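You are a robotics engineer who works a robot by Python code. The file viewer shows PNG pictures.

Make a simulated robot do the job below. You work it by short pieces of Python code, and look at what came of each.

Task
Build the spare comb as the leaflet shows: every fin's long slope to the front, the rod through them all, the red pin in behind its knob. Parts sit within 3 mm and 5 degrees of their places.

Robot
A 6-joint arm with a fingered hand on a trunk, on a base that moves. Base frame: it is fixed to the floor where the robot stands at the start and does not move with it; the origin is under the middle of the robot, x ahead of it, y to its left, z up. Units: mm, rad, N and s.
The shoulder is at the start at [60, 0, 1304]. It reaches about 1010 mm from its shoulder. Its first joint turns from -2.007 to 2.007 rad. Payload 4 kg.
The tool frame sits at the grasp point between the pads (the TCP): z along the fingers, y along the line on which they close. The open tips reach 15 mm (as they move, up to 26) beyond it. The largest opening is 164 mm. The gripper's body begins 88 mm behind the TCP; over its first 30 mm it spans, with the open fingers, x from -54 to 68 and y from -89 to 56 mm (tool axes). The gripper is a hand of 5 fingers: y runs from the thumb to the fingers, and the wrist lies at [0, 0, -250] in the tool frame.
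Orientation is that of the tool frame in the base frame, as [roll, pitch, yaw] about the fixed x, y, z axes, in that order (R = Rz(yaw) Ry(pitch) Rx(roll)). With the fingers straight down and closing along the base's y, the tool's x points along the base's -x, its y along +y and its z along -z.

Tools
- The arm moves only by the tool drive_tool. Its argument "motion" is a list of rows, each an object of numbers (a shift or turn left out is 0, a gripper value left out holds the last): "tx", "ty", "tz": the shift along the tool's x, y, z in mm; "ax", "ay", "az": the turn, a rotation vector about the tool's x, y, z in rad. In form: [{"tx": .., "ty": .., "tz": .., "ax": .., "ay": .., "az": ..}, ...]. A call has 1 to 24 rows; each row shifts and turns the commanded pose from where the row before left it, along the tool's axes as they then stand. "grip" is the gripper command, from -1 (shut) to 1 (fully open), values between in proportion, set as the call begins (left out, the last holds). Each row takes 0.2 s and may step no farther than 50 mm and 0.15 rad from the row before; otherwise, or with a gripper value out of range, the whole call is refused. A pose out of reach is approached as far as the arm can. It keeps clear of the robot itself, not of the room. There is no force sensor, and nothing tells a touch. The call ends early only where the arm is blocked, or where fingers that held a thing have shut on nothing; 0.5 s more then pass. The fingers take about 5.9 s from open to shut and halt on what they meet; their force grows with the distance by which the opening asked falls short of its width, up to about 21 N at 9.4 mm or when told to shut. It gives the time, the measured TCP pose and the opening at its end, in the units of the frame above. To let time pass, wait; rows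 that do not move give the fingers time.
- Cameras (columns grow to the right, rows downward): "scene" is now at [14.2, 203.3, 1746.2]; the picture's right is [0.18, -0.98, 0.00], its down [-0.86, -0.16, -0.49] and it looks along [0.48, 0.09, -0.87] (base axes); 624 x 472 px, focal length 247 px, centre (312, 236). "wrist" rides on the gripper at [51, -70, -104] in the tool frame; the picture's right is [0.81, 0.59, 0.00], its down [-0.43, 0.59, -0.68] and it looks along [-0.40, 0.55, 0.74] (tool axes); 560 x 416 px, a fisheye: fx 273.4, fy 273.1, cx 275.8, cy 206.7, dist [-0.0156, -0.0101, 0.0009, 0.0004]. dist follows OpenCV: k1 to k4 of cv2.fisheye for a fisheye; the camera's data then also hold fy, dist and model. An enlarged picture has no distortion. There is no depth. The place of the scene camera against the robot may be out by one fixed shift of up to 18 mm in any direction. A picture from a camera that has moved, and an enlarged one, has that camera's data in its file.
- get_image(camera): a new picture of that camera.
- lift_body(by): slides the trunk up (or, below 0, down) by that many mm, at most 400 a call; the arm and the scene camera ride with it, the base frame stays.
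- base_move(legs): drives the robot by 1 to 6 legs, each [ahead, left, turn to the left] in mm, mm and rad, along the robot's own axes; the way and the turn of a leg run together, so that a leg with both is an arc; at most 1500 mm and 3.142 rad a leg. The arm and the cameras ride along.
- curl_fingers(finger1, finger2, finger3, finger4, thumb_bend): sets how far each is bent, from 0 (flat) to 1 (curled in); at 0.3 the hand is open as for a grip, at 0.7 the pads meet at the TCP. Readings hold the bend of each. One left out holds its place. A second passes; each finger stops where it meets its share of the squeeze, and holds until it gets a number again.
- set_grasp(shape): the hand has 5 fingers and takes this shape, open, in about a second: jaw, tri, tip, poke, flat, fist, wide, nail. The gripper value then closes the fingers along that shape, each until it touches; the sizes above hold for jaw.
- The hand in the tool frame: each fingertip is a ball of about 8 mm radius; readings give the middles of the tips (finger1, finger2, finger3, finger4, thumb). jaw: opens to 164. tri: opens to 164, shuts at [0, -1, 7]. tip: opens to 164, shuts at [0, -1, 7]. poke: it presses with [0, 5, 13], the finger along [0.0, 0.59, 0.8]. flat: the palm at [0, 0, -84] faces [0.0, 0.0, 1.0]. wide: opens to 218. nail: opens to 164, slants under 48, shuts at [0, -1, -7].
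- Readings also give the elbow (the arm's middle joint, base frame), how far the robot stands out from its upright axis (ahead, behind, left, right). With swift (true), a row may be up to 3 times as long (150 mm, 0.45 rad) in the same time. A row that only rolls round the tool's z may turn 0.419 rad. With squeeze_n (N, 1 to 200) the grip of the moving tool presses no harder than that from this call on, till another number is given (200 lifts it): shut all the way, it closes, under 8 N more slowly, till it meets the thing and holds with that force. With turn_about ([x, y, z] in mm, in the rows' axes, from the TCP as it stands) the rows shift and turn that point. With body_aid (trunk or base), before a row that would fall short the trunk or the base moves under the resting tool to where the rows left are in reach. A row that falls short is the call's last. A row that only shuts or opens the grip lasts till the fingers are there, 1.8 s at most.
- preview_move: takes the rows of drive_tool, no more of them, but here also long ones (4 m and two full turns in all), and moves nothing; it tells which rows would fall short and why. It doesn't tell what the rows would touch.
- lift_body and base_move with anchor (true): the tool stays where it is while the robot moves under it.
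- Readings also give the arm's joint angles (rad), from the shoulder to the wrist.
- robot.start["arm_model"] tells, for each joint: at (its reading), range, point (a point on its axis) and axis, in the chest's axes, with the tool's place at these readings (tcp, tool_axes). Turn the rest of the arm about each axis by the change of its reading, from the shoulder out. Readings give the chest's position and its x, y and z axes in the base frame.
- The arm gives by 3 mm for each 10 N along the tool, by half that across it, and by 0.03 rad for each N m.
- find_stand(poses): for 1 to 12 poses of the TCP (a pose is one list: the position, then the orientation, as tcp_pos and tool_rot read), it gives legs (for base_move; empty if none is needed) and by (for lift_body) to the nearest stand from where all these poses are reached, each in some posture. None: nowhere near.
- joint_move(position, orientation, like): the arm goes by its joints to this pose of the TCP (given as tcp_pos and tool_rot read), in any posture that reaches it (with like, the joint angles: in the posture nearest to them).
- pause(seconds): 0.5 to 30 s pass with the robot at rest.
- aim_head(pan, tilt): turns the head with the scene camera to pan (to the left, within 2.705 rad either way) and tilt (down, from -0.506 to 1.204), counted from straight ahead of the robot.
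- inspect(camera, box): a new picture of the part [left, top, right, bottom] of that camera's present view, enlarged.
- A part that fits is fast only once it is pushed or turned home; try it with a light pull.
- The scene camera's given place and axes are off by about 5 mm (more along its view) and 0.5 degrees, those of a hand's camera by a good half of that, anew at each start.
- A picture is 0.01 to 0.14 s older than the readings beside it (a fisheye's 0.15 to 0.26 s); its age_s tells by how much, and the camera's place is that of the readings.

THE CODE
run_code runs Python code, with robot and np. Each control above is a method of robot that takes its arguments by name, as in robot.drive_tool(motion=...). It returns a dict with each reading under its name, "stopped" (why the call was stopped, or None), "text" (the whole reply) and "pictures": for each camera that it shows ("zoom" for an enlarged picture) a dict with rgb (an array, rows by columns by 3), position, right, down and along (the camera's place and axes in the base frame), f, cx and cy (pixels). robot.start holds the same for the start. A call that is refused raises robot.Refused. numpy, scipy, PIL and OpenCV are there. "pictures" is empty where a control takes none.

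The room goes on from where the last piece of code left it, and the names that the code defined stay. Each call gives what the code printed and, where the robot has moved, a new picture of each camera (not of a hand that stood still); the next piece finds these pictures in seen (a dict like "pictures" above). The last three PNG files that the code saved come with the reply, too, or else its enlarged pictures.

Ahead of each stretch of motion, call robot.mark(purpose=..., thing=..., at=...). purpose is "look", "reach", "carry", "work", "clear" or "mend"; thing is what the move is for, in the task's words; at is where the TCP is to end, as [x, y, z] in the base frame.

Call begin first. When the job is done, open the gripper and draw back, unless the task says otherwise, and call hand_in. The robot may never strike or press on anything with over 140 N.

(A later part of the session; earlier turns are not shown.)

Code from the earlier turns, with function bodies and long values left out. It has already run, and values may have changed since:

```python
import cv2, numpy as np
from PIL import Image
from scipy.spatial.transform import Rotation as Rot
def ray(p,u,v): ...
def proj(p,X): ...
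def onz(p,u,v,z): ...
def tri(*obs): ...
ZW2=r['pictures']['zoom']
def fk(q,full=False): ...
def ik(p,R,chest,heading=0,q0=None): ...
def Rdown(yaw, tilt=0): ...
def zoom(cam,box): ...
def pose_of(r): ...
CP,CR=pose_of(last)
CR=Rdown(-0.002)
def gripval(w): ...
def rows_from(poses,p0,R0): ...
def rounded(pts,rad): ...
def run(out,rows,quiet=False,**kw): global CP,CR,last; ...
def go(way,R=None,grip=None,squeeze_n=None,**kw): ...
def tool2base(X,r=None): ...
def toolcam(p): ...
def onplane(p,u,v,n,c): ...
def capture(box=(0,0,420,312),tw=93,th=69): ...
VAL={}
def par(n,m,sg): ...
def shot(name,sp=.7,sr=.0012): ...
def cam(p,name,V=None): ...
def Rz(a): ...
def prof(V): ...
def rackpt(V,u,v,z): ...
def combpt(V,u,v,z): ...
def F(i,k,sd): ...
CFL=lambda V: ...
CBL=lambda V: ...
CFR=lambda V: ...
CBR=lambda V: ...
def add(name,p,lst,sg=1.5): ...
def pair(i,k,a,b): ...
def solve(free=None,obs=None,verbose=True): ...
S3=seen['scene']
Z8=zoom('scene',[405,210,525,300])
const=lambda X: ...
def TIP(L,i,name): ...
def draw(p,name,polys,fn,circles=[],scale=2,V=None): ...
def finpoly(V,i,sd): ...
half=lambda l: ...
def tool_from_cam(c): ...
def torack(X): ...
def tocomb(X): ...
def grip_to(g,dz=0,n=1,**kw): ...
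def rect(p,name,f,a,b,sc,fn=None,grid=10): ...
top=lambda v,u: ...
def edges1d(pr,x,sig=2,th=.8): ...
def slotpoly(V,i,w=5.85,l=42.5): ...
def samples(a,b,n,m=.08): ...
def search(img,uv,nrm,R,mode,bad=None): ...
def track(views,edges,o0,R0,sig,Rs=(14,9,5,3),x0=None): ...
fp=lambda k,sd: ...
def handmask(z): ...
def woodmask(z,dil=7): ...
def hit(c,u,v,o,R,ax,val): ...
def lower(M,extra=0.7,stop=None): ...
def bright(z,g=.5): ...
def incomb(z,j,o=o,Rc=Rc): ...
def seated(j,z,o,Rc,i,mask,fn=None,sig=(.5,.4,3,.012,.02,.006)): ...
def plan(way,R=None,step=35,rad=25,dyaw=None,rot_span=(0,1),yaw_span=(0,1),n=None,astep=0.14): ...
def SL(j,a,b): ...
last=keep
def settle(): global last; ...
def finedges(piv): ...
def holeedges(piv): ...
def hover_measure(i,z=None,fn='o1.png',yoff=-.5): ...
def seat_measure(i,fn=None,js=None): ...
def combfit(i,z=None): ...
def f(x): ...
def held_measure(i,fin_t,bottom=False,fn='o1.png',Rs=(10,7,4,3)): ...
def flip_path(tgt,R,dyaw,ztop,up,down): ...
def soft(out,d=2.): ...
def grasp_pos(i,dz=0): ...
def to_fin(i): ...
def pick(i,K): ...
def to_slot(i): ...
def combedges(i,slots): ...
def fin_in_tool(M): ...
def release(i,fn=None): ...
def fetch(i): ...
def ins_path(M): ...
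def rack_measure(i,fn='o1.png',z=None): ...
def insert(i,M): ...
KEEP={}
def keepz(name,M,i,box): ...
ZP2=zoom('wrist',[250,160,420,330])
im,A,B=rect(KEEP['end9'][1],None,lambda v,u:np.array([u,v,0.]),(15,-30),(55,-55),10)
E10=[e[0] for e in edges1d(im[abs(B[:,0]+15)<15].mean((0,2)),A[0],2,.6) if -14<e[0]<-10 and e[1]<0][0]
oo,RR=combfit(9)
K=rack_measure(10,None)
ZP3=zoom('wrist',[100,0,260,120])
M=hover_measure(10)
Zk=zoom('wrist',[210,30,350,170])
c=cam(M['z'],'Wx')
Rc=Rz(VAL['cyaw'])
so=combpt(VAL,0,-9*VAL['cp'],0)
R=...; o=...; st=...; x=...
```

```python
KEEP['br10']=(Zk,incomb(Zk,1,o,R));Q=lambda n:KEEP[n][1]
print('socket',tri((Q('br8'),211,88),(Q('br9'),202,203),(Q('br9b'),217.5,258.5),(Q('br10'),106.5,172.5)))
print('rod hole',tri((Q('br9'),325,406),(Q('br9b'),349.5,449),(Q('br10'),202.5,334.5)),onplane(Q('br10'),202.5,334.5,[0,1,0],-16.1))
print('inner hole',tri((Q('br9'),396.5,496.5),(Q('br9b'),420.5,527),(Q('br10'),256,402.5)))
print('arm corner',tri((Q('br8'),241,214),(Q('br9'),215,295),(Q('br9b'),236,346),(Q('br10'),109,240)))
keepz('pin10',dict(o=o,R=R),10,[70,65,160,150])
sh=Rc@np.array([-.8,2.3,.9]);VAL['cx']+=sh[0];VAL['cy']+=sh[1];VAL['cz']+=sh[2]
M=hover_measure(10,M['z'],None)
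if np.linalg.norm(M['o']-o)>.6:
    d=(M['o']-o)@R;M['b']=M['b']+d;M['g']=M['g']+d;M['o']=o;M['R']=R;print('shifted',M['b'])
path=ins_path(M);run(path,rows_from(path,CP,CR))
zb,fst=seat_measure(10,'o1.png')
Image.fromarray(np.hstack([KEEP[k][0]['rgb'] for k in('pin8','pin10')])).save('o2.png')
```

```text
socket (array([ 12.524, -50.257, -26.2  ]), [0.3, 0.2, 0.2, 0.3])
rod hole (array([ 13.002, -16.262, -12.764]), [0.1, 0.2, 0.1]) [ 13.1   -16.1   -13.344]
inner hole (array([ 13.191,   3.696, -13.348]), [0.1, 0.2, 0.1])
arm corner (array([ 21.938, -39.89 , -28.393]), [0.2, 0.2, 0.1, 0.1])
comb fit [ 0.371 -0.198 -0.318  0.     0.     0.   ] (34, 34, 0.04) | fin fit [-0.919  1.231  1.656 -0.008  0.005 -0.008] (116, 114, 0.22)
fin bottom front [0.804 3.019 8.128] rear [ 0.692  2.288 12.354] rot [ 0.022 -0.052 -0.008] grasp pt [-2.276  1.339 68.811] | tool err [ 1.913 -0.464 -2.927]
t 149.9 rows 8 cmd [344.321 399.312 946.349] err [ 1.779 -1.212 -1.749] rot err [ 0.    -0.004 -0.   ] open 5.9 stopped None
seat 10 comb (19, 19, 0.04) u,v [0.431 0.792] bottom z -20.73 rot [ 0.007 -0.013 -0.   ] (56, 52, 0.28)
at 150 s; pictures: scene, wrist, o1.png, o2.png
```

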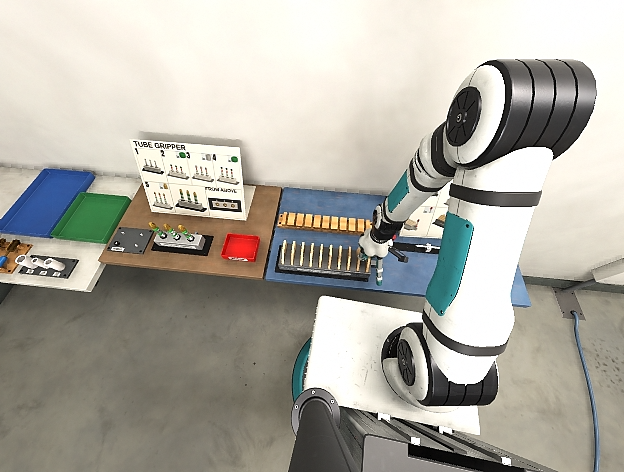

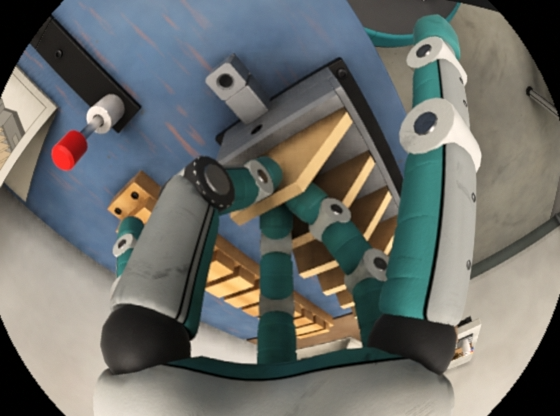

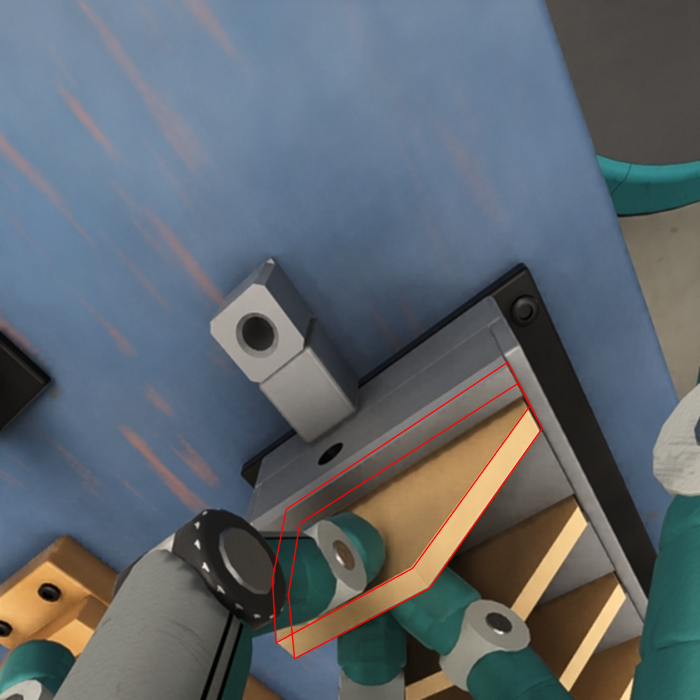

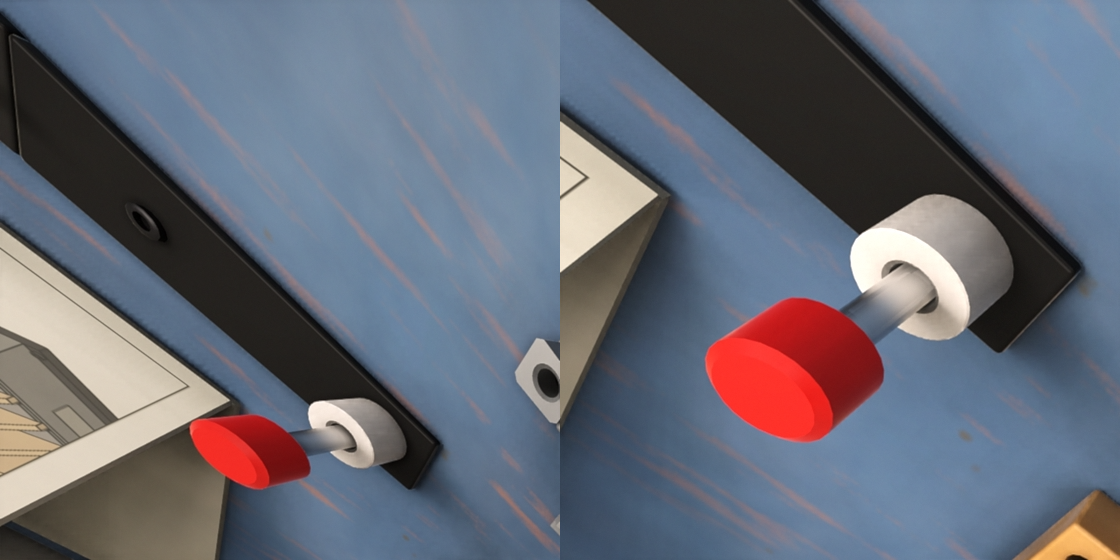

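```python
SOCK=np.array([12.55,-50.26,-26.2]);HOLE=np.array([13.05,-16.2,-13.1])
def ring(c,e1,e2,r,mode='first',n=12,m=2):
    P=[c+r*(np.cos(t)*np.array(e1)+np.sin(t)*np.array(e2)) for t in np.linspace(0,2*np.pi,n+1)]
    return [(P[k],P[k+1],m,mode,c-(P[k]+P[k+1])/2) for k in range(n)]
im,A,B=rect(Q('br9b'),None,lambda v,u:np.array([u,v,-26.2]),(-10,-70),(35,-10),12,'o2.png',5)
def endedges():
    E=ring(SOCK,[1,0,0],[0,1,0],6.25)+ring(HOLE,[1,0,0],[0,0,1],4.75,'drop')
    E+=[(np.array([-40.,-5.9,0]),np.array([20.,-5.9,0]),10,'any',None),(np.array([-40.3,-7,0]),np.array([-40.3,-13.5,0]),4,'first',[-1,0,0])]
    E+=[(SOCK+[10.5,-7,0],SOCK+[10.5,7,0],6,'blue',[1,0,0]),(SOCK+[-10.5,-7,0],SOCK+[-10.5,7,0],6,'drop',[-1,0,0]),(SOCK+[-7,-10.5,0],SOCK+[7,-10.5,0],6,'drop',[0,-1,0])]
    return E
robot.mark(purpose='clear',thing='fin 10',at=CP.tolist())
grip_to(gripval(16))
Zl=zoom('wrist',[190,40,380,230]);so=combpt(VAL,0,-9*VAL['cp'],0)
o,R,x,st,D=track([(cam(Zl,'Wx'),handmask(Zl))],endedges()[:26],so,Rc,[3,3,3,.002,.002,.004],Rs=(14,9,5,4));print(x,st)
seated(10,Zl,o,R,10,handmask(Zl))
draw(cam(Zl,'Wx'),None,[o+np.array([a,b])@R.T for a,b,*_ in endedges()],'o1.png',scale=1.5)
KEEP['end10']=(Zl,incomb(Zl,1,o,R));keepz('pin10b',dict(o=o,R=R),10,[45,85,135,175])
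Image.fromarray(KEEP['pin10b'][0]['rgb']).save('o3.png')
```

```text
t 151.4 rows 1 cmd [344.321 399.312 946.349] err [ 1.979 -1.412 -1.749] rot err [ 0.    -0.004 -0.   ] open 15.0 stopped None
[ 0.655  0.046  0.779  0.     0.    -0.002] (61, 48, 0.45)
seated fin 10 u,v [0.9   0.249] bottom z -25.07 rot [ 0.005 -0.003  0.003] (67, 67, 0.18)
at 151 s; pictures: scene, wrist, o2.png, o1.png, o3.png
```

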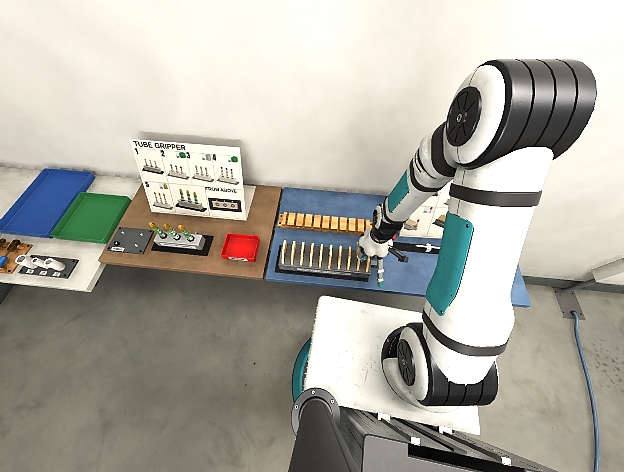

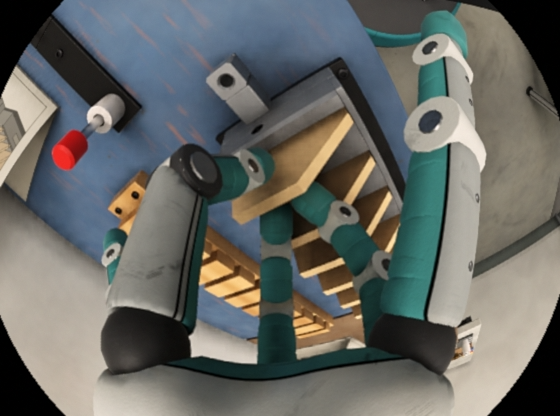

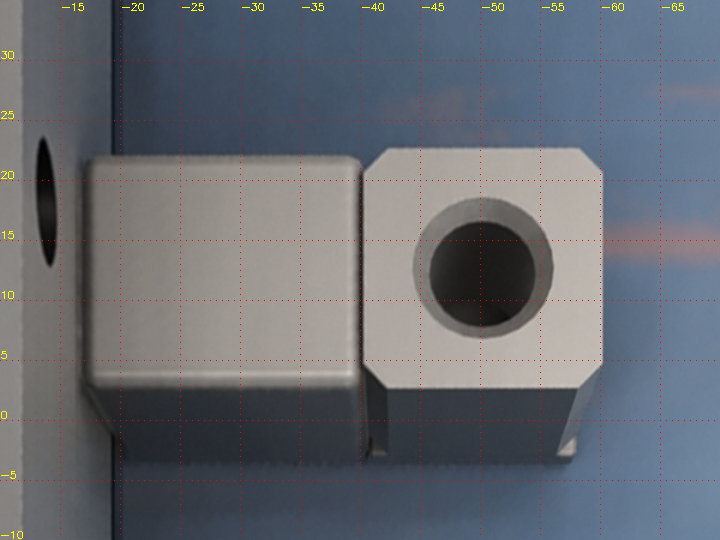

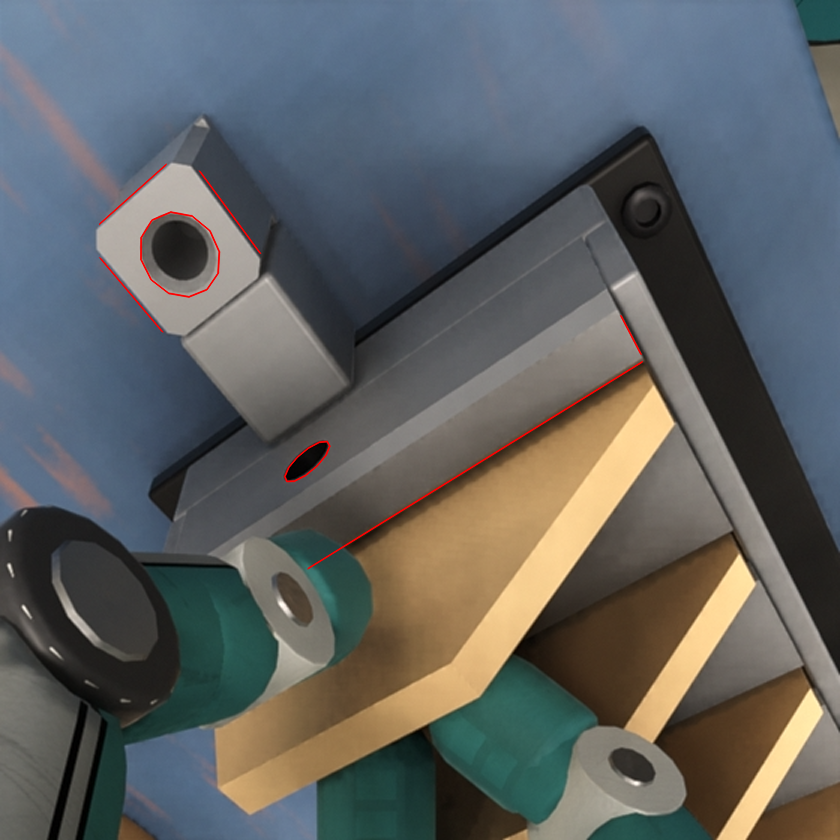

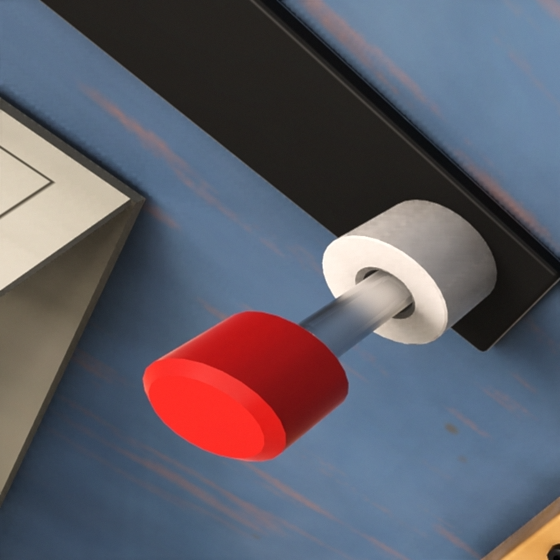

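```python
SOCK=np.array([12.65,-50.22,-26.2])
def endedges():
    E=ring(SOCK,[1,0,0],[0,1,0],5.95)+ring(HOLE,[1,0,0],[0,0,1],4.75,'drop')
    E+=[(np.array([-40.,-5.9,0]),np.array([20.,-5.9,0]),10,'any',None),(np.array([-40.3,-7,0]),np.array([-40.3,-13.5,0]),4,'first',[-1,0,0])]
    E+=[(SOCK+[10,-7,0],SOCK+[10,7,0],6,'blue',[1,0,0]),(SOCK+[-10,-7,0],SOCK+[-10,7,0],6,'drop',[-1,0,0]),(SOCK+[-7,-10,0],SOCK+[7,-10,0],6,'drop',[0,-1,0])]
    return E
E0=combpt(VAL,0,-9*VAL['cp'],0);RE=Rz(VAL['cyaw']);endpt=lambda X:E0+RE@np.array(X,float);toend=lambda X:(np.array(X)-E0)@RE
PT,e=tri((Q('pin8'),221,452),(Q('pin9'),262,397),(Q('pin10'),203.5,393),(Q('pin10b'),206,416));print('pin top',PT,e,endpt(PT))
PH,e=tri((Q('pin8'),340,435),(Q('pin9'),402,343),(Q('pin10'),350,284),(Q('pin10b'),385,290));print('holder top',PH,e,endpt(PH))
X,e=tri((Q('pin8'),236,406),(Q('pin9'),235,286),(Q('pin10'),110,196),(Q('pin10b'),143,199));print('leaflet corner',X,e,endpt(X))
print('pin w/ side view',tri((cam(KEEP['pin10b'][0],'Wx'),206,416),(cam(ZP2,'Wx'),178,452),(cam(KEEP['pin10'][0],'Wx'),203.5,393)))
print('hole',endpt(HOLE),'socket',endpt(SOCK))
Z10=zoom('scene',[365,210,469,288])
c8=cam(Z8,'S3');w=cam(ZW2,'W0')
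def planeof(c,a,b):
    o,d1=ray(c,*a);_,d2=ray(c,*b);n=np.cross(d1,d2);n/=np.linalg.norm(n);return n,n@o
n,cc=planeof(c8,(100,191),(527,233))
tip=onplane(w,266,219,n,cc);p2=onplane(w,0,81,n,cc);print('rod tip',tip,p2)
for uv in((122,194),(300,211),(478,229),(524,234),(564,234),(545,219),(545,250),(300,206),(300,216)): print(uv,onz(c8,*uv,tip[2]))
print('table corner',onz(c8,537,120,851),onz(cam(S3,'S3'),530,301,851),onz(c8,510,167,851))
```

```text
pin top [101.477 -95.773  29.485] [1.1, 0.6, 0.4, 0.2] [445.008 310.006 934.366]
holder top [103.762 -96.162 -23.436] [1.2, 0.3, 0.5, 0.4] [447.315 309.781 881.445]
leaflet corner [ 153.412 -143.199  -51.083] [2.5, 0.6, 1.1, 0.8] [500.201 266.415 853.798]
pin w/ side view (array([448.693, 309.484, 931.591]), [0.8, 0.1, 0.8])
hole [351.117 383.052 891.781] socket [353.151 349.091 878.681]
rod tip [459.378 204.655 871.928] [464.306 107.861 875.075]
(122, 194) [461.97  156.528 871.928]
(300, 211) [471.553  24.116 871.928]
(478, 229) [ 480.14  -106.412  871.928]
(524, 234) [ 482.037 -139.792  871.928]
(564, 234) [ 487.461 -169.474  871.928]
(545, 219) [ 498.017 -157.933  871.928]
(545, 250) [ 471.056 -152.68   871.928]
(300, 206) [475.923  23.637 871.928]
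(300, 216) [467.201  24.593 871.928]
table corner [ 603.126 -186.284  851.   ] [ 315.609 -206.447  851.   ] [ 554.077 -156.505  851.   ]
at 151 s; pictures: 223_zoom.png
```

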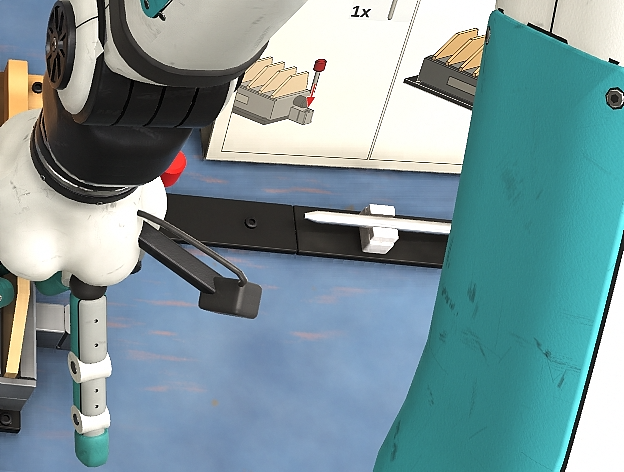

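```python
from scipy.interpolate import PchipInterpolator
LA=np.array([500.,266,852]);LB=np.array([554.,-156,852]);LC=np.array([655.,282,1110])
LN=np.cross(LB-LA,LC-LA);LN/=np.linalg.norm(LN);LN*=-np.sign(LN[0])
HP=[([113,-37,-10],10),([-113,-37,-10],10),([90,-30,6],10),([-90,-30,6],10),([0,-55,-46],13),([51,-70,-104],28),([0,0,-110],60),([0,0,-250],65),([0,-22,7],9)]
def clear_leaf(out): return min(min((p+R@np.array(h)-LA)@LN-r_ for h,r_ in HP) for p,R in out)
RTIP=np.array([459.,205,873]);RD=np.array([np.sin(.07),-np.cos(.07),0]);RG=RTIP+210*RD;print(RG)
hov=RG+[0,0,45]
Rend=Rdown(.07-1.5*np.pi);rv=Rot.from_matrix(CR.T@Rdown(.07)).as_rotvec()
f1=PchipInterpolator([0,1,3,5,14,22,24],np.array([CP,CP+[0,0,7],CP+[0,0,38],CP+[3,-14,54],[390,215,1002],[440,48,1000],[446,32,998]]))
yw=np.cumsum([0,.04]+[.147]*21+[.07])
out1=[(f1(k),Rz(-yw[k-1])@CR@Rot.from_rotvec(rv*k/24).as_matrix()) for k in range(1,25)]
rem=1.5*np.pi-yw[-1];y2=np.cumsum([.08]+[.147]*9+[.11,0,0,0]);y2*=rem/y2[-1]
f2=PchipInterpolator([0,1,8,11,13,14],np.array([[446,32,998],[448,29,997],[hov[0]-3,hov[1]+2,972],hov+[0,0,22],hov+[0,0,2],hov]))
out2=[(f2(k),Rz(-y2[k-1])@out1[-1][1]) for k in range(1,15)]
print(clear_leaf(out1),clear_leaf(out2),clear_leaf([(RG+[0,0,7],Rend)]),np.allclose(out2[-1][1],Rend,atol=1e-6))
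q=last['joint angles']
for k,(p,R) in enumerate(out1+out2):
    q,_=ik(p,R,last['chest position'],q0=q)
    if k in(23,37): print(q)
for v in(-240,-120,-100): q,_=ik(endpt([13,v,-6]),Rend,last['chest position'],q0=q);print(v,q)
print(robot.preview_move(motion=rows_from(out1,CP,CR))['text'])
```

```text
[473.688  -4.486 873.   ]
42.229353551072364 32.73012244403573 23.05429031048444 True
[ 0.588  0.706 -0.     1.785 -0.003  0.648  0.97 ]
[ 0.615  0.958 -0.     1.563 -0.003  0.619  2.459]
-240 [ 0.433  0.758  0.     2.149 -0.009  0.233  2.647]
-120 [ 0.137  0.722 -0.     2.272 -0.016  0.147  2.95 ]
-100 [ 0.082  0.719 -0.     2.282 -0.017  0.14   3.006]
every row is in reach
fingertips at the last pose, as now bent (base frame): [[555.0, 68.0, 1003.0], [457.0, 18.0, 990.0], [438.0, 19.0, 991.0], [338.0, 65.0, 1004.0], [447.0, 47.0, 990.0]]
at 151 s; pictures: scene, wrist
```

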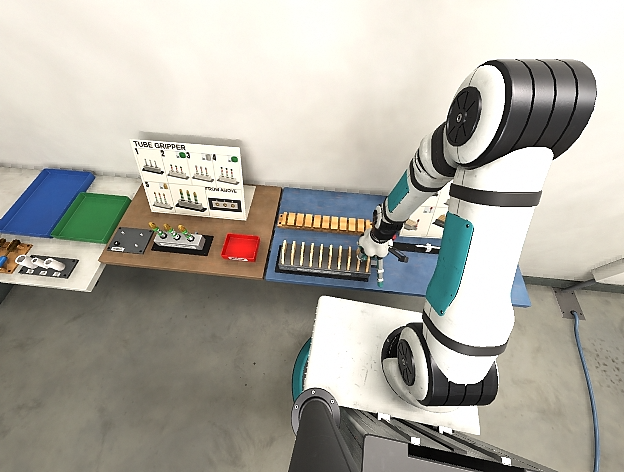

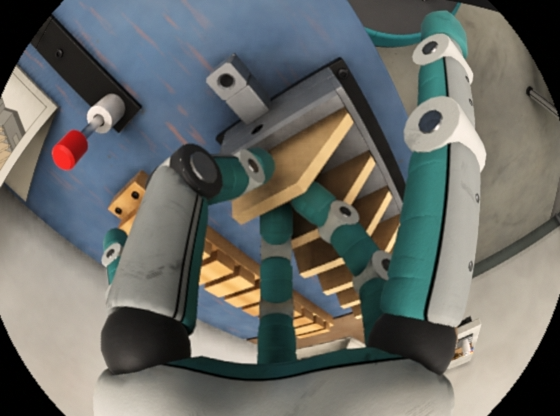

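```python
robot.mark(purpose='reach',thing='rod',at=(RG+[0,0,7]).tolist())
y2=np.cumsum([.1]+[.147]*9+[.09]);y2*=rem/y2[-1]
f2=PchipInterpolator([0,1,11],np.array([[446,32,998],[448,29,998],[hov[0],hov[1],996]]))
out2=[(f2(k),Rz(-y2[k-1])@out1[-1][1]) for k in range(1,12)]
run(out1,rows_from(out1,CP,CR));run(out2,rows_from(out2,CP,CR),grip=gripval(26))
p0=pose_of(last)[0]
last=robot.lift_body(by=-85);CP=CP+[0,0,-85];print(last['text'],pose_of(last)[0]-p0)
```

```text
t 157.3 rows 24 cmd [446.  32. 998.] err [ 1.8  0.8 -0.3] rot err [-0.     0.003  0.004] open 14.5 stopped None
t 160.0 rows 11 cmd [473.688  -4.486 996.   ] err [ 0.912 -0.114 -0.3  ] rot err [-0.     0.003 -0.003] open 24.8 stopped None
time: 161.6
tcp_pos: [474.8, -5.5, 909.9]
tool_rot: [3.141, -0.003, -1.502]
opening: 24.8
shape: tri
bend: [0.0, 0.64, 0.63, 0.0, 0.64]
fingertips: [[112.4, -35.6, -10.4], [11.5, 16.6, 7.0], [-11.3, 16.9, 7.0], [-113.1, -37.4, -10.8], [0.4, -21.1, 6.9]]
joint angles: [0.611, 0.801, 0.0, 1.609, -0.002, 0.73, 2.461]
elbow: [228.6, 167.5, 1437.8]
trunk travel left (down, up): [-747.0, 243.0]
robot x, y, heading: [-61.0, 328.1, -0.004]
stands out: [636.0, 323.0, 308.0, 456.0]
chest position: [-58.8, 328.4, 1218.9]
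chest axes: [[1.0, -0.0015, -0.0015], [0.0015, 1.0, 0.0005], [0.0015, -0.0005, 1.0]]
head pan, tilt: [0.18, 1.063] [  0.2  -0.9 -85.8]
at 162 s; pictures: scene, wrist
```

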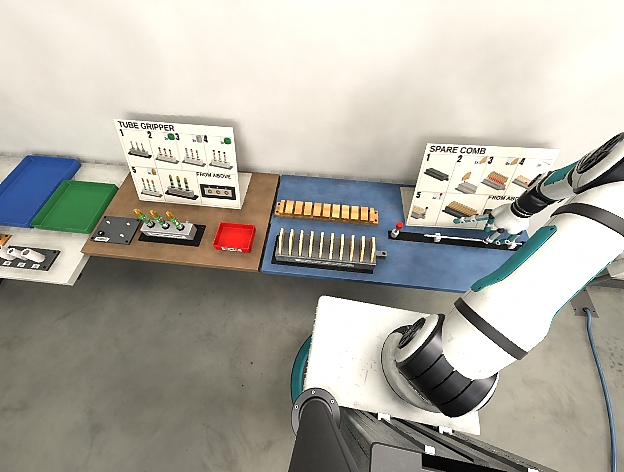

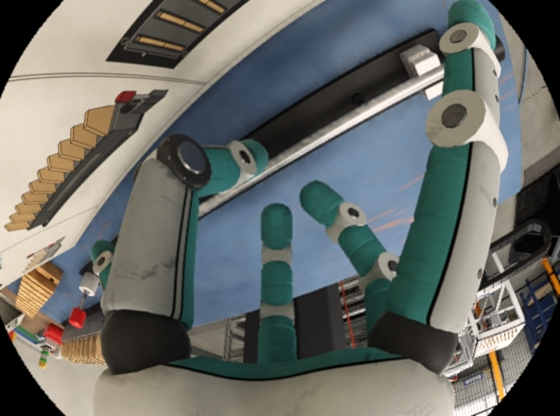

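```python
Z11=zoom('scene',[266,200,394,290]);Z12=zoom('scene',[412,195,532,275]);ZR0=zoom('wrist',[190,30,460,250])
```

```text
at 162 s; pictures: 230_zoom.png, 231_zoom.png, 232_zoom.png
```

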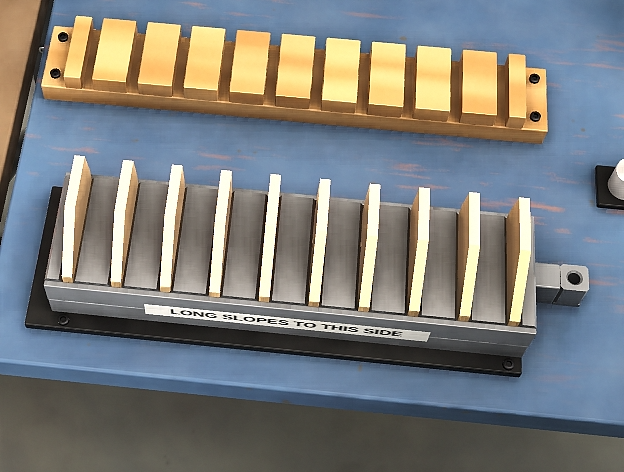

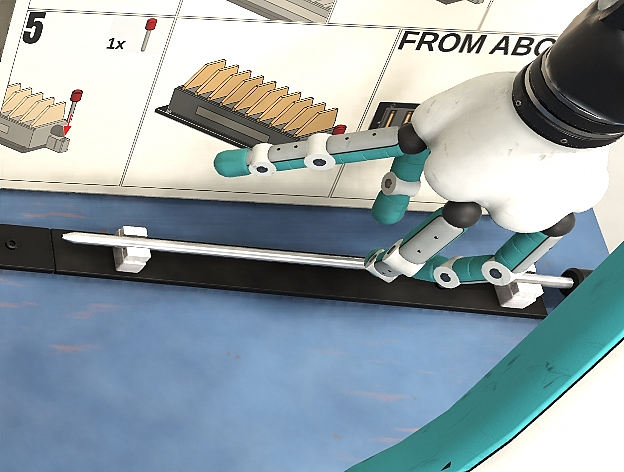

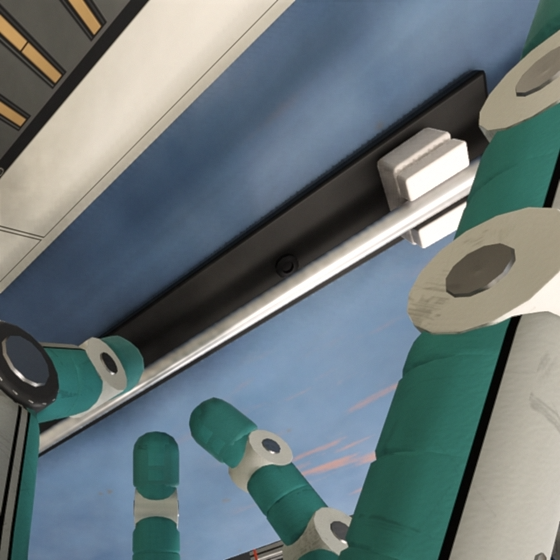

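```python
def rodstrip(c,P0,D,s,w=14,sc=4,fn=None):
    n=np.cross(D,P0-c['position']);n/=np.linalg.norm(n)
    im,A,B=rect(c,None,lambda a,b:P0+D*a+n*b,s,(w,-w),sc,fn,10);return im,A,B,n
cw=cam(ZR0,'Wx');cs=cam(Z12,'Sx')
print('tips seen (386,210),(228,163):',proj(cs,tool2base(np.array(last['fingertips'])[[4,3]])),'socket (574,277):',proj(cam(Z11,'Sx'),endpt(SOCK)))
im,A,B,n1=rodstrip(cw,RG,RD,(-80,130),sc=6,fn='o1.png')
for a in(-50,0,40,80): print(a,edges1d(im[:,abs(A[0]-a)<6].mean((1,2)),B[:,0],2,3))
im,A,B,n2=rodstrip(cs,RG,RD,(-220,170),sc=4,fn='o2.png')
for a in(-190,-120,-40,130): print(a,edges1d(im[:,abs(A[0]-a)<6].mean((1,2)),B[:,0],2,5))
im,A,B,n3=rodstrip(c8,RG,RD,(-220,190),sc=4,fn='o3.png')
```

```text
tips seen (386,210),(228,163): [[389.899 215.289]
 [229.241 166.315]] socket (574,277): [[574.048 277.85 ]]
-50 [(9.3, 3.6), (0.0, 10.8), (-5.3, -6.3), (-7.0, -16.2), (-8.5, 10.5)]
0 [(0.3, 7.9), (-4.2, 9.3), (-5.0, -6.3), (-5.7, 10.9), (-6.8, -27.4), (-8.5, 9.8)]
40 [(0.5, 9.5), (-3.5, 13.5), (-5.5, 3.1), (-6.7, -32.3), (-8.3, 12.2)]
80 [(0.5, 12.0), (-2.8, 9.7), (-6.7, -31.7), (-8.3, 12.0)]
-190 [(4.2, -13.2), (3.0, 39.8), (0.8, 5.3), (-3.8, -25.0)]
-120 [(4.5, -11.2), (3.2, 26.9), (1.0, 14.7), (-0.8, -7.4), (-2.0, 6.0), (-3.8, -27.6)]
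-40 [(4.8, -9.8), (3.2, 31.9), (2.0, -6.4), (0.8, 19.1), (-0.5, -13.6), (-1.8, 12.6), (-4.0, -24.8)]
130 [(3.2, 30.5), (-0.5, -13.4), (-4.2, -17.1)]
at 162 s; pictures: o1.png, o2.png, o3.png
```

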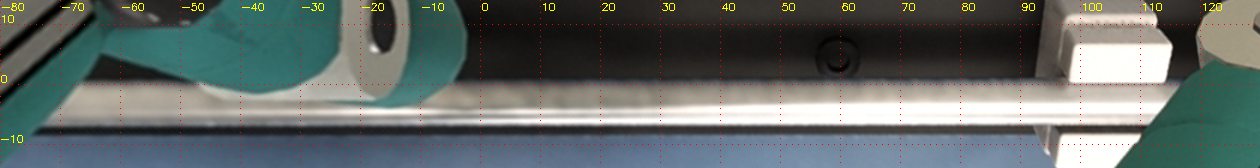

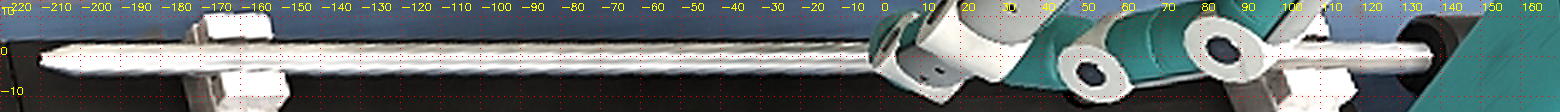

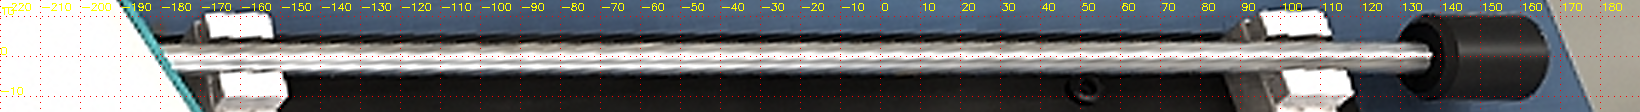

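```python
print(n1,n2)
d=np.linalg.solve(np.array([n1,n2,RD]),[-3.15,-.35,0]);print(d)
RG2=RG+d;print(RG2)
tgt=RG2+[0,0,6.0]+RE@np.array([-1.0,0,0])-np.array([.9,-.6,-.8])
robot.mark(purpose='reach',thing='rod',at=tgt.tolist())
assert abs(d[0])<4 and abs(d[2])<5
out=[(np.array([tgt[0],tgt[1],CP[2]+(tgt[2]-CP[2])*k]),CR) for k in(.2,.55,.85,1,1)]
run(out,rows_from(out,CP,CR))
ZR1=zoom('wrist',[190,30,460,260]);cw1=cam(ZR1,'Wx')
im,A,B,n1=rodstrip(cw1,RG2,RD,(-80,130),sc=6,fn='o1.png');print(n1)
for a in(-40,0,40,70): print(a,edges1d(im[:,abs(A[0]-a)<6].mean((1,2)),B[:,0],2,3))
Image.fromarray(ZR1['rgb']).save('o2.png')
```

```text
[ 0.885  0.062 -0.461] [0.85  0.06  0.524]
[-2.107 -0.148  2.767]
[471.581  -4.633 875.767]
t 162.9 rows 5 cmd [469.683  -4.105 882.567] err [ 2.217 -0.895 -0.867] rot err [-0.003  0.001 -0.001] open 24.8 stopped None
[ 0.829  0.058 -0.557]
-40 [(4.2, 11.1), (-1.3, -5.2), (-2.7, -7.2)]
0 [(10.8, -7.5), (4.2, 7.0), (2.5, 5.7), (-0.2, 14.3), (-1.2, -15.4), (-2.7, -17.3)]
40 [(4.0, 9.3), (0.3, 12.6), (-0.7, -8.4), (-1.7, 11.3), (-2.7, -24.3)]
70 [(4.0, 13.6), (0.8, 12.1), (-2.7, -20.4)]
at 163 s; pictures: scene, wrist, o1.png, o2.png
```

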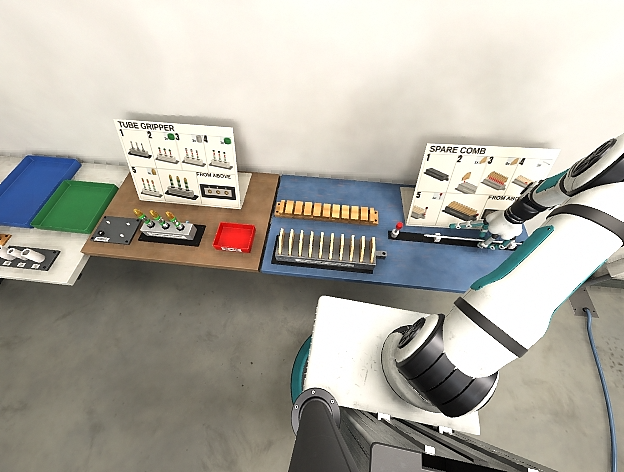

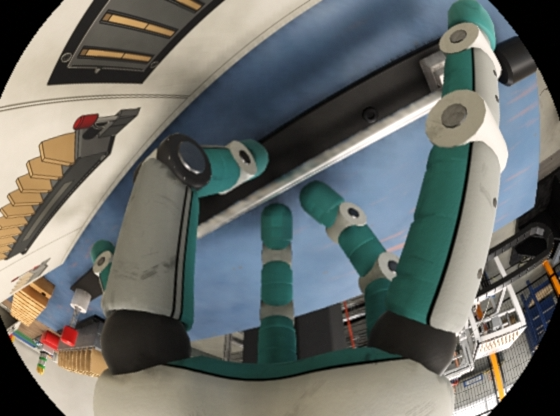

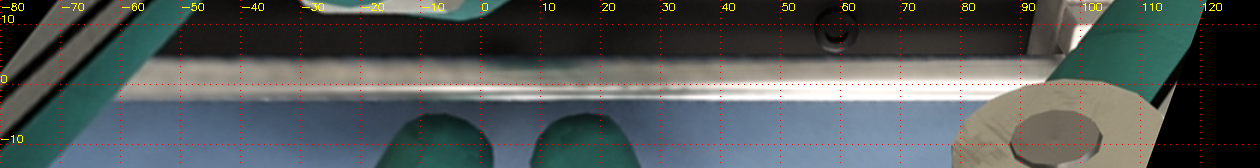

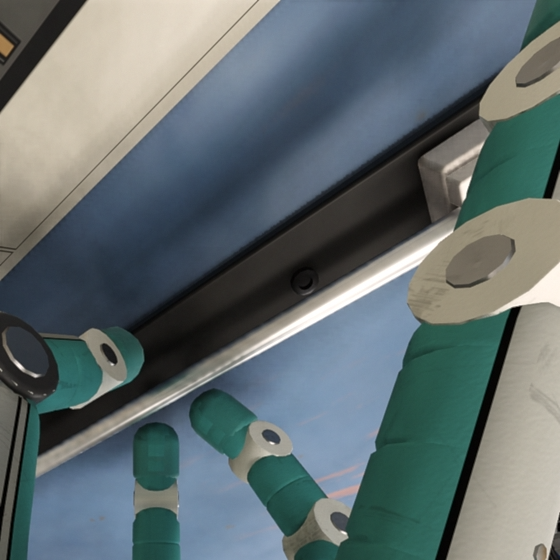

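```python
Z13=zoom('scene',[420,205,510,273]);cs=cam(Z13,'Sx')
tp,tR=tool_from_cam(cw1);print(tp,last['tcp_pos'],last['fingertips'])
tp=(tp+np.array(last['tcp_pos']))/2
draw(cs,None,[np.array([RG2-210*RD,RG2+135*RD])],'o1.png',[(tp+tR@np.array(t),8) for t in last['fingertips']],scale=2.2)
Zq=zoom('wrist',[255,130,345,220]);im,A,B,n1=rodstrip(cam(Zq,'Wx'),RG2,RD,(-20,35),w=8,sc=20,fn='o2.png')
for a in(-10,10,25): print(a,edges1d(im[:,abs(A[0]-a)<3].mean((1,2)),B[:,0],2,2))
```

```text
[472.106  -6.043 881.348] [471.9, -5.0, 881.7] [[112.4, -35.6, -10.4], [11.5, 16.6, 7.0], [-11.3, 16.9, 7.0], [-113.1, -37.4, -10.8], [0.4, -21.1, 6.9]]
-10 [(4.7, 2.1), (4.2, 3.4), (3.8, 3.6), (3.5, 3.1), (-0.1, 8.9), (-1.0, -11.1), (-2.2, -2.9), (-4.9, -4.0)]
10 [(4.2, 2.1), (3.7, 2.7), (3.0, 2.6), (2.7, 2.1), (2.1, 3.3), (-0.3, 5.9), (-0.9, -3.5), (-1.8, 8.7), (-2.3, -14.2), (-2.6, -13.4)]
25 [(4.8, 2.1), (4.2, 6.0), (3.9, 6.0), (0.4, -2.4), (-0.9, 8.6), (-1.5, -5.8), (-1.9, -8.2)]
at 163 s; pictures: o1.png, o2.png
```

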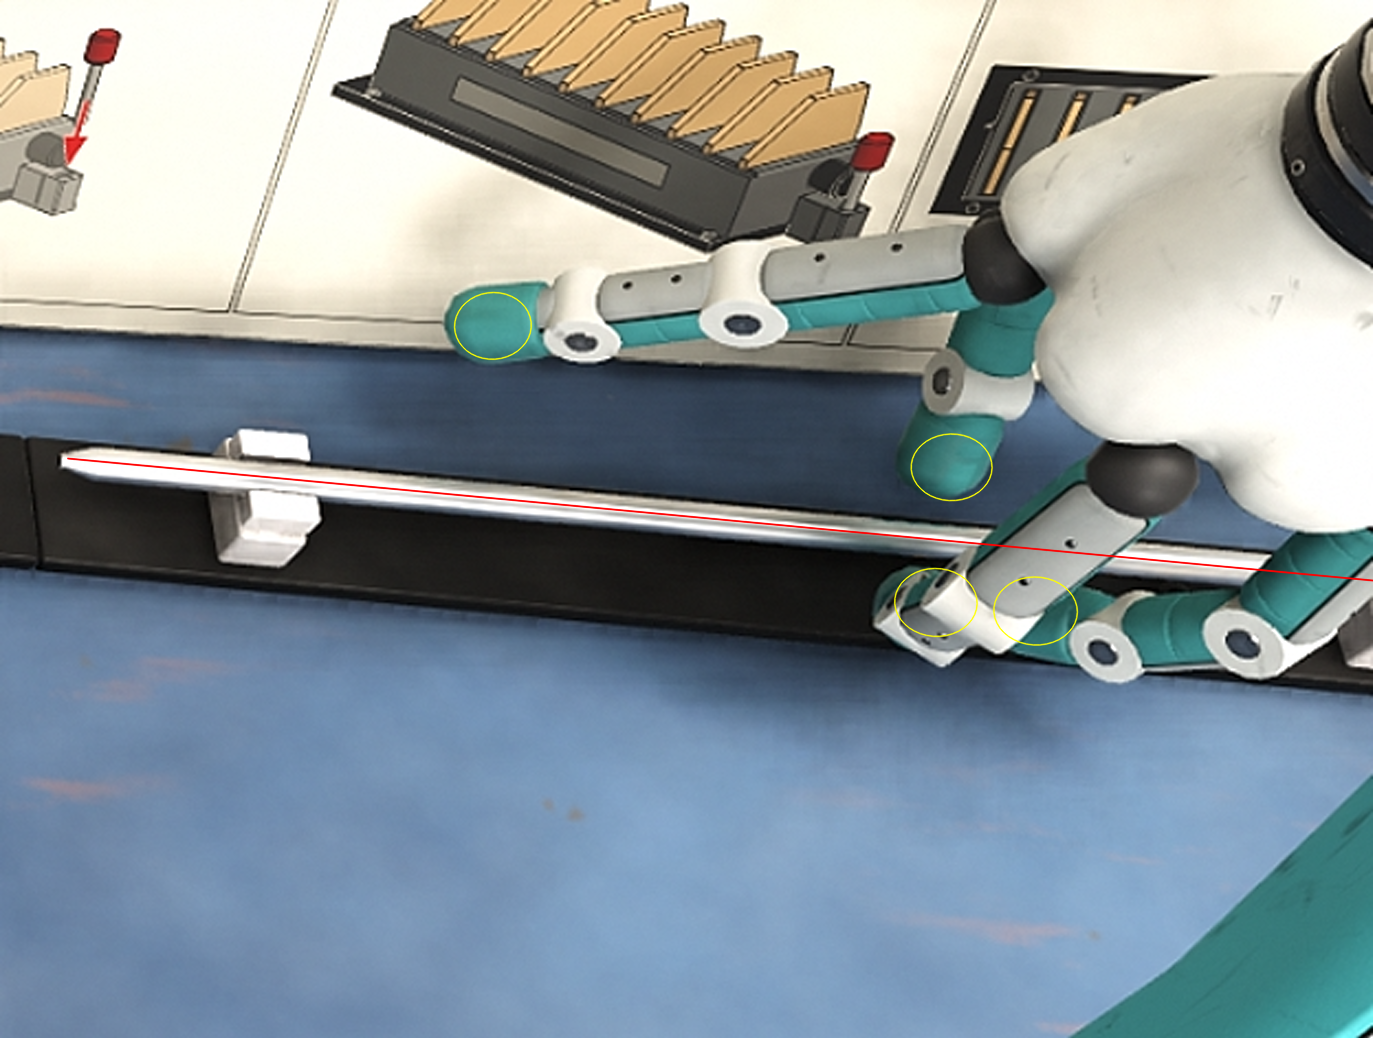

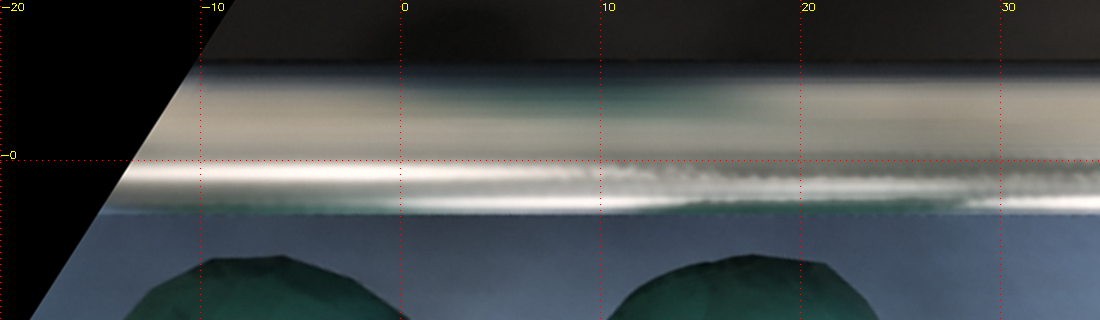

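```python
r=grip_to(-1,squeeze_n=20);print(r['fingertips'])
robot.mark(purpose='carry',thing='rod',at=endpt(HOLE+[0,-130,7]).tolist())
out=[(CP+[0,0,z],CR) for z in(2,8,16,22,24,24)]
r=run(out,rows_from(out,CP,CR));print(r['fingertips'])
Z14=zoom('scene',[415,195,535,280]);ZR2=zoom('wrist',[190,30,460,260]);ZR3=zoom('wrist',[50,235,150,335])
```

```text
t 164.6 rows 1 cmd [469.683  -4.105 882.567] err [ 2.217 -0.895 -1.167] rot err [-0.003  0.001 -0.001] open 8.2 stopped None
[[101.6, -33.4, -2.4], [6.3, 7.6, 5.3], [-5.6, 8.3, 6.3], [-102.7, -33.0, -2.0], [0.2, -10.2, 5.1]]
t 165.9 rows 6 cmd [469.683  -4.105 906.567] err [ 0.517  0.605 -0.967] rot err [-0.002  0.    -0.001] open 8.0 stopped None
[[100.8, -32.1, 0.0], [5.7, 6.7, 5.4], [-5.6, 8.3, 6.3], [-99.8, -32.8, 0.4], [0.2, -10.2, 5.1]]
at 166 s; pictures: scene, wrist, 240_zoom.png, 241_zoom.png, 242_zoom.png
```

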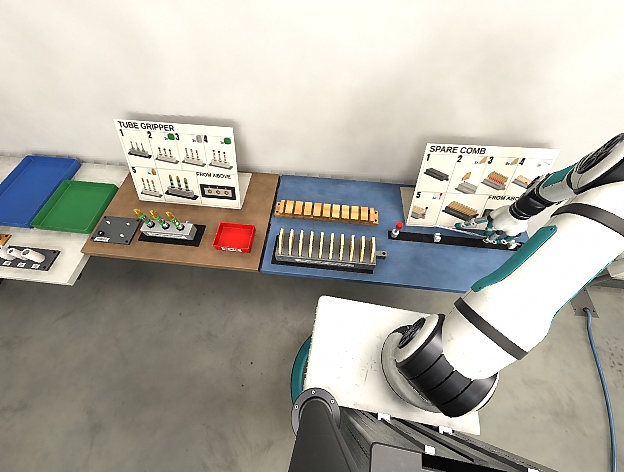

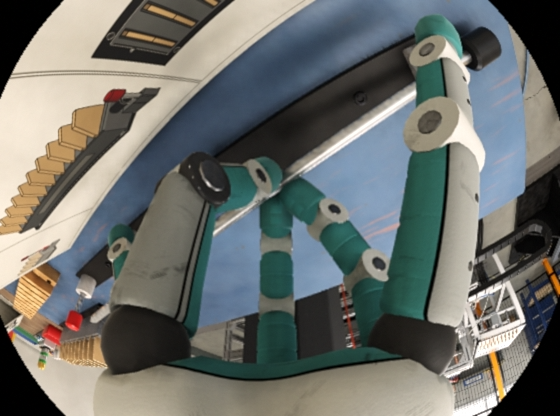

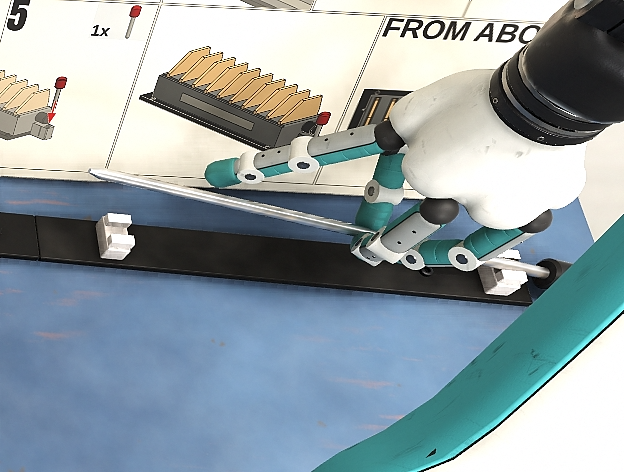

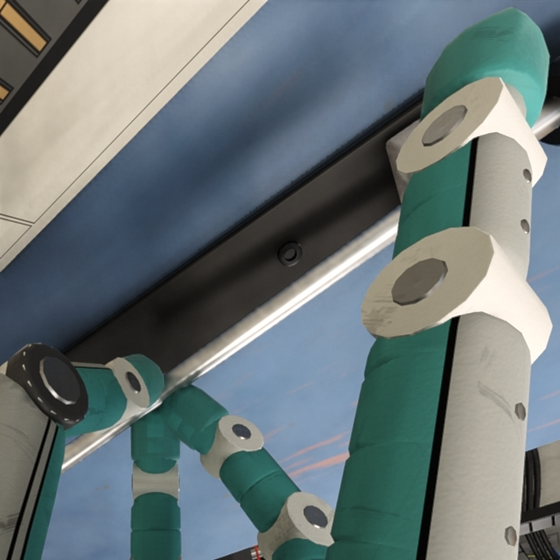

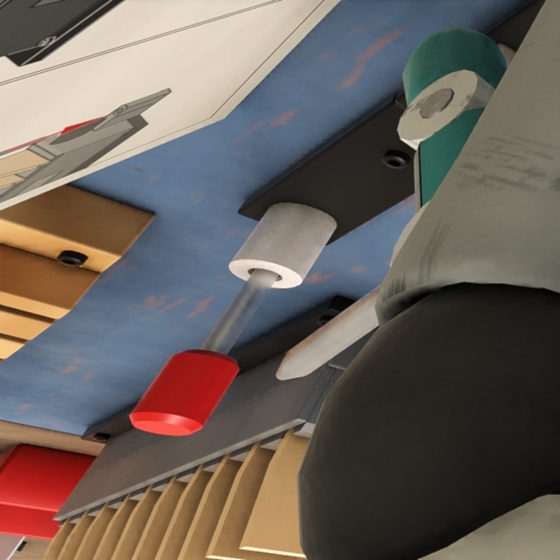

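```python
cs=cam(Z14,'Sx');cw3=cam(ZR3,'Wx');cw2=cam(ZR2,'Wx')
T,e=tri((cs,91,172),(cw3,279,376));tp,tR=tool_from_cam(cw2);g=tp+tR@[0,-1.3,5.6]
D=(g-T)/np.linalg.norm(g-T);print(T,e,g,np.linalg.norm(g-T),D,'at rest',g+D*100,'knob end',g+D*162)
ZR4=zoom('wrist',[440,5,520,85])
im,A,B,n1=rodstrip(cam(ZR4,'Wx'),g,D,(110,180),w=18,sc=10,fn='o1.png')
im,A,B,n3=rodstrip(c8,RG2+[.5,0,-1.2],RD,(80,180),w=20,sc=8,fn='o2.png');print((RG2+150*RD-c8['position'])@RD/np.linalg.norm(RG2+150*RD-c8['position']),(g+150*D-cw2['position'])@D/np.linalg.norm(g+150*D-cw2['position']))
im,A,B,n1=rodstrip(cw2,g,D,(-80,130),sc=6,fn='o3.png')
```

```text
[460.598 201.831 938.641] [0.4, 0.4] [472.347  -4.677 899.866] 210.44550294084019 [ 0.056 -0.981 -0.184] at rest [ 477.93  -102.807  881.441] knob end [ 481.392 -163.647  870.017]
0.5886115090870611 0.6702334332531241
at 166 s; pictures: o1.png, o2.png, o3.png
```

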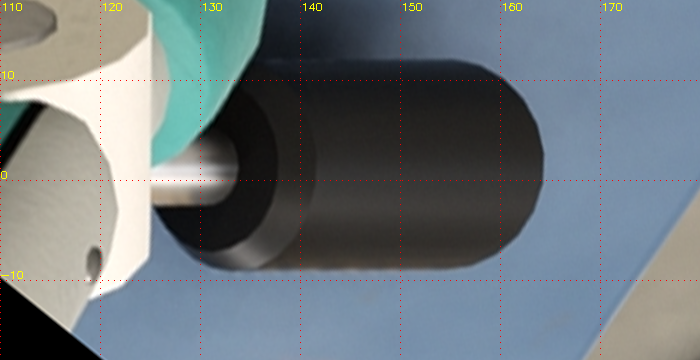

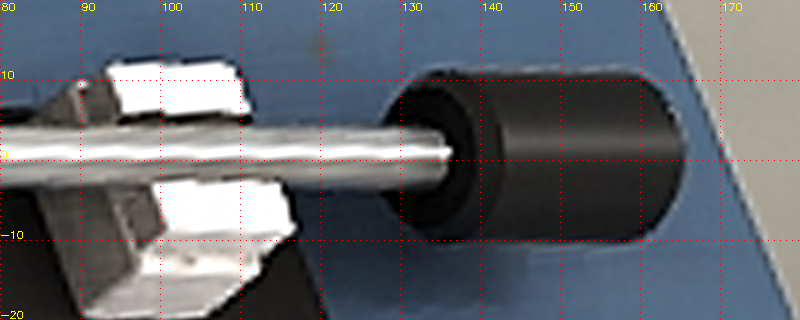

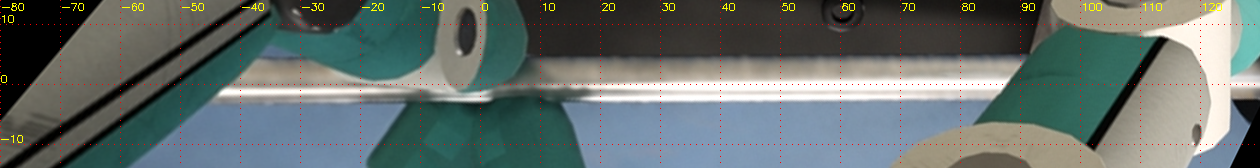

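```python
robot.mark(purpose='mend',thing='rod',at=(CP+[0,0,-24]).tolist())
RG3=RG2+[.5,0,-1.2];CP_g=CP-[0,0,24];CR_g=CR.copy()
out=[(CP+[.5*k,0,-17*k],Rz(.006*k)@CR) for k in(.25,.65,.92,1,1)]
r=run(out,rows_from(out,CP,CR))
Z14=zoom('scene',[420,205,510,273]);ZR2=zoom('wrist',[190,30,460,260]);ZR3=zoom('wrist',[60,250,140,330])
cs=cam(Z14,'Sx');cw2=cam(ZR2,'Wx')
im,A,B,n2=rodstrip(cs,RG3,RD,(-220,100),w=22,sc=4,fn='o2.png');im,A,B,n1=rodstrip(cw2,RG3,RD,(-80,130),sc=6,fn='o1.png');print(n1,n2)
Image.fromarray(ZR3['rgb']).save('o3.png')
```

```text
t 167.3 rows 5 cmd [470.183  -4.105 889.567] err [ 0.717 -0.495 -0.867] rot err [-0.003  0.    -0.007] open 8.0 stopped None
[ 0.85   0.06  -0.524] [0.85  0.06  0.523]
at 167 s; pictures: scene, wrist, o2.png, o1.png, o3.png
```

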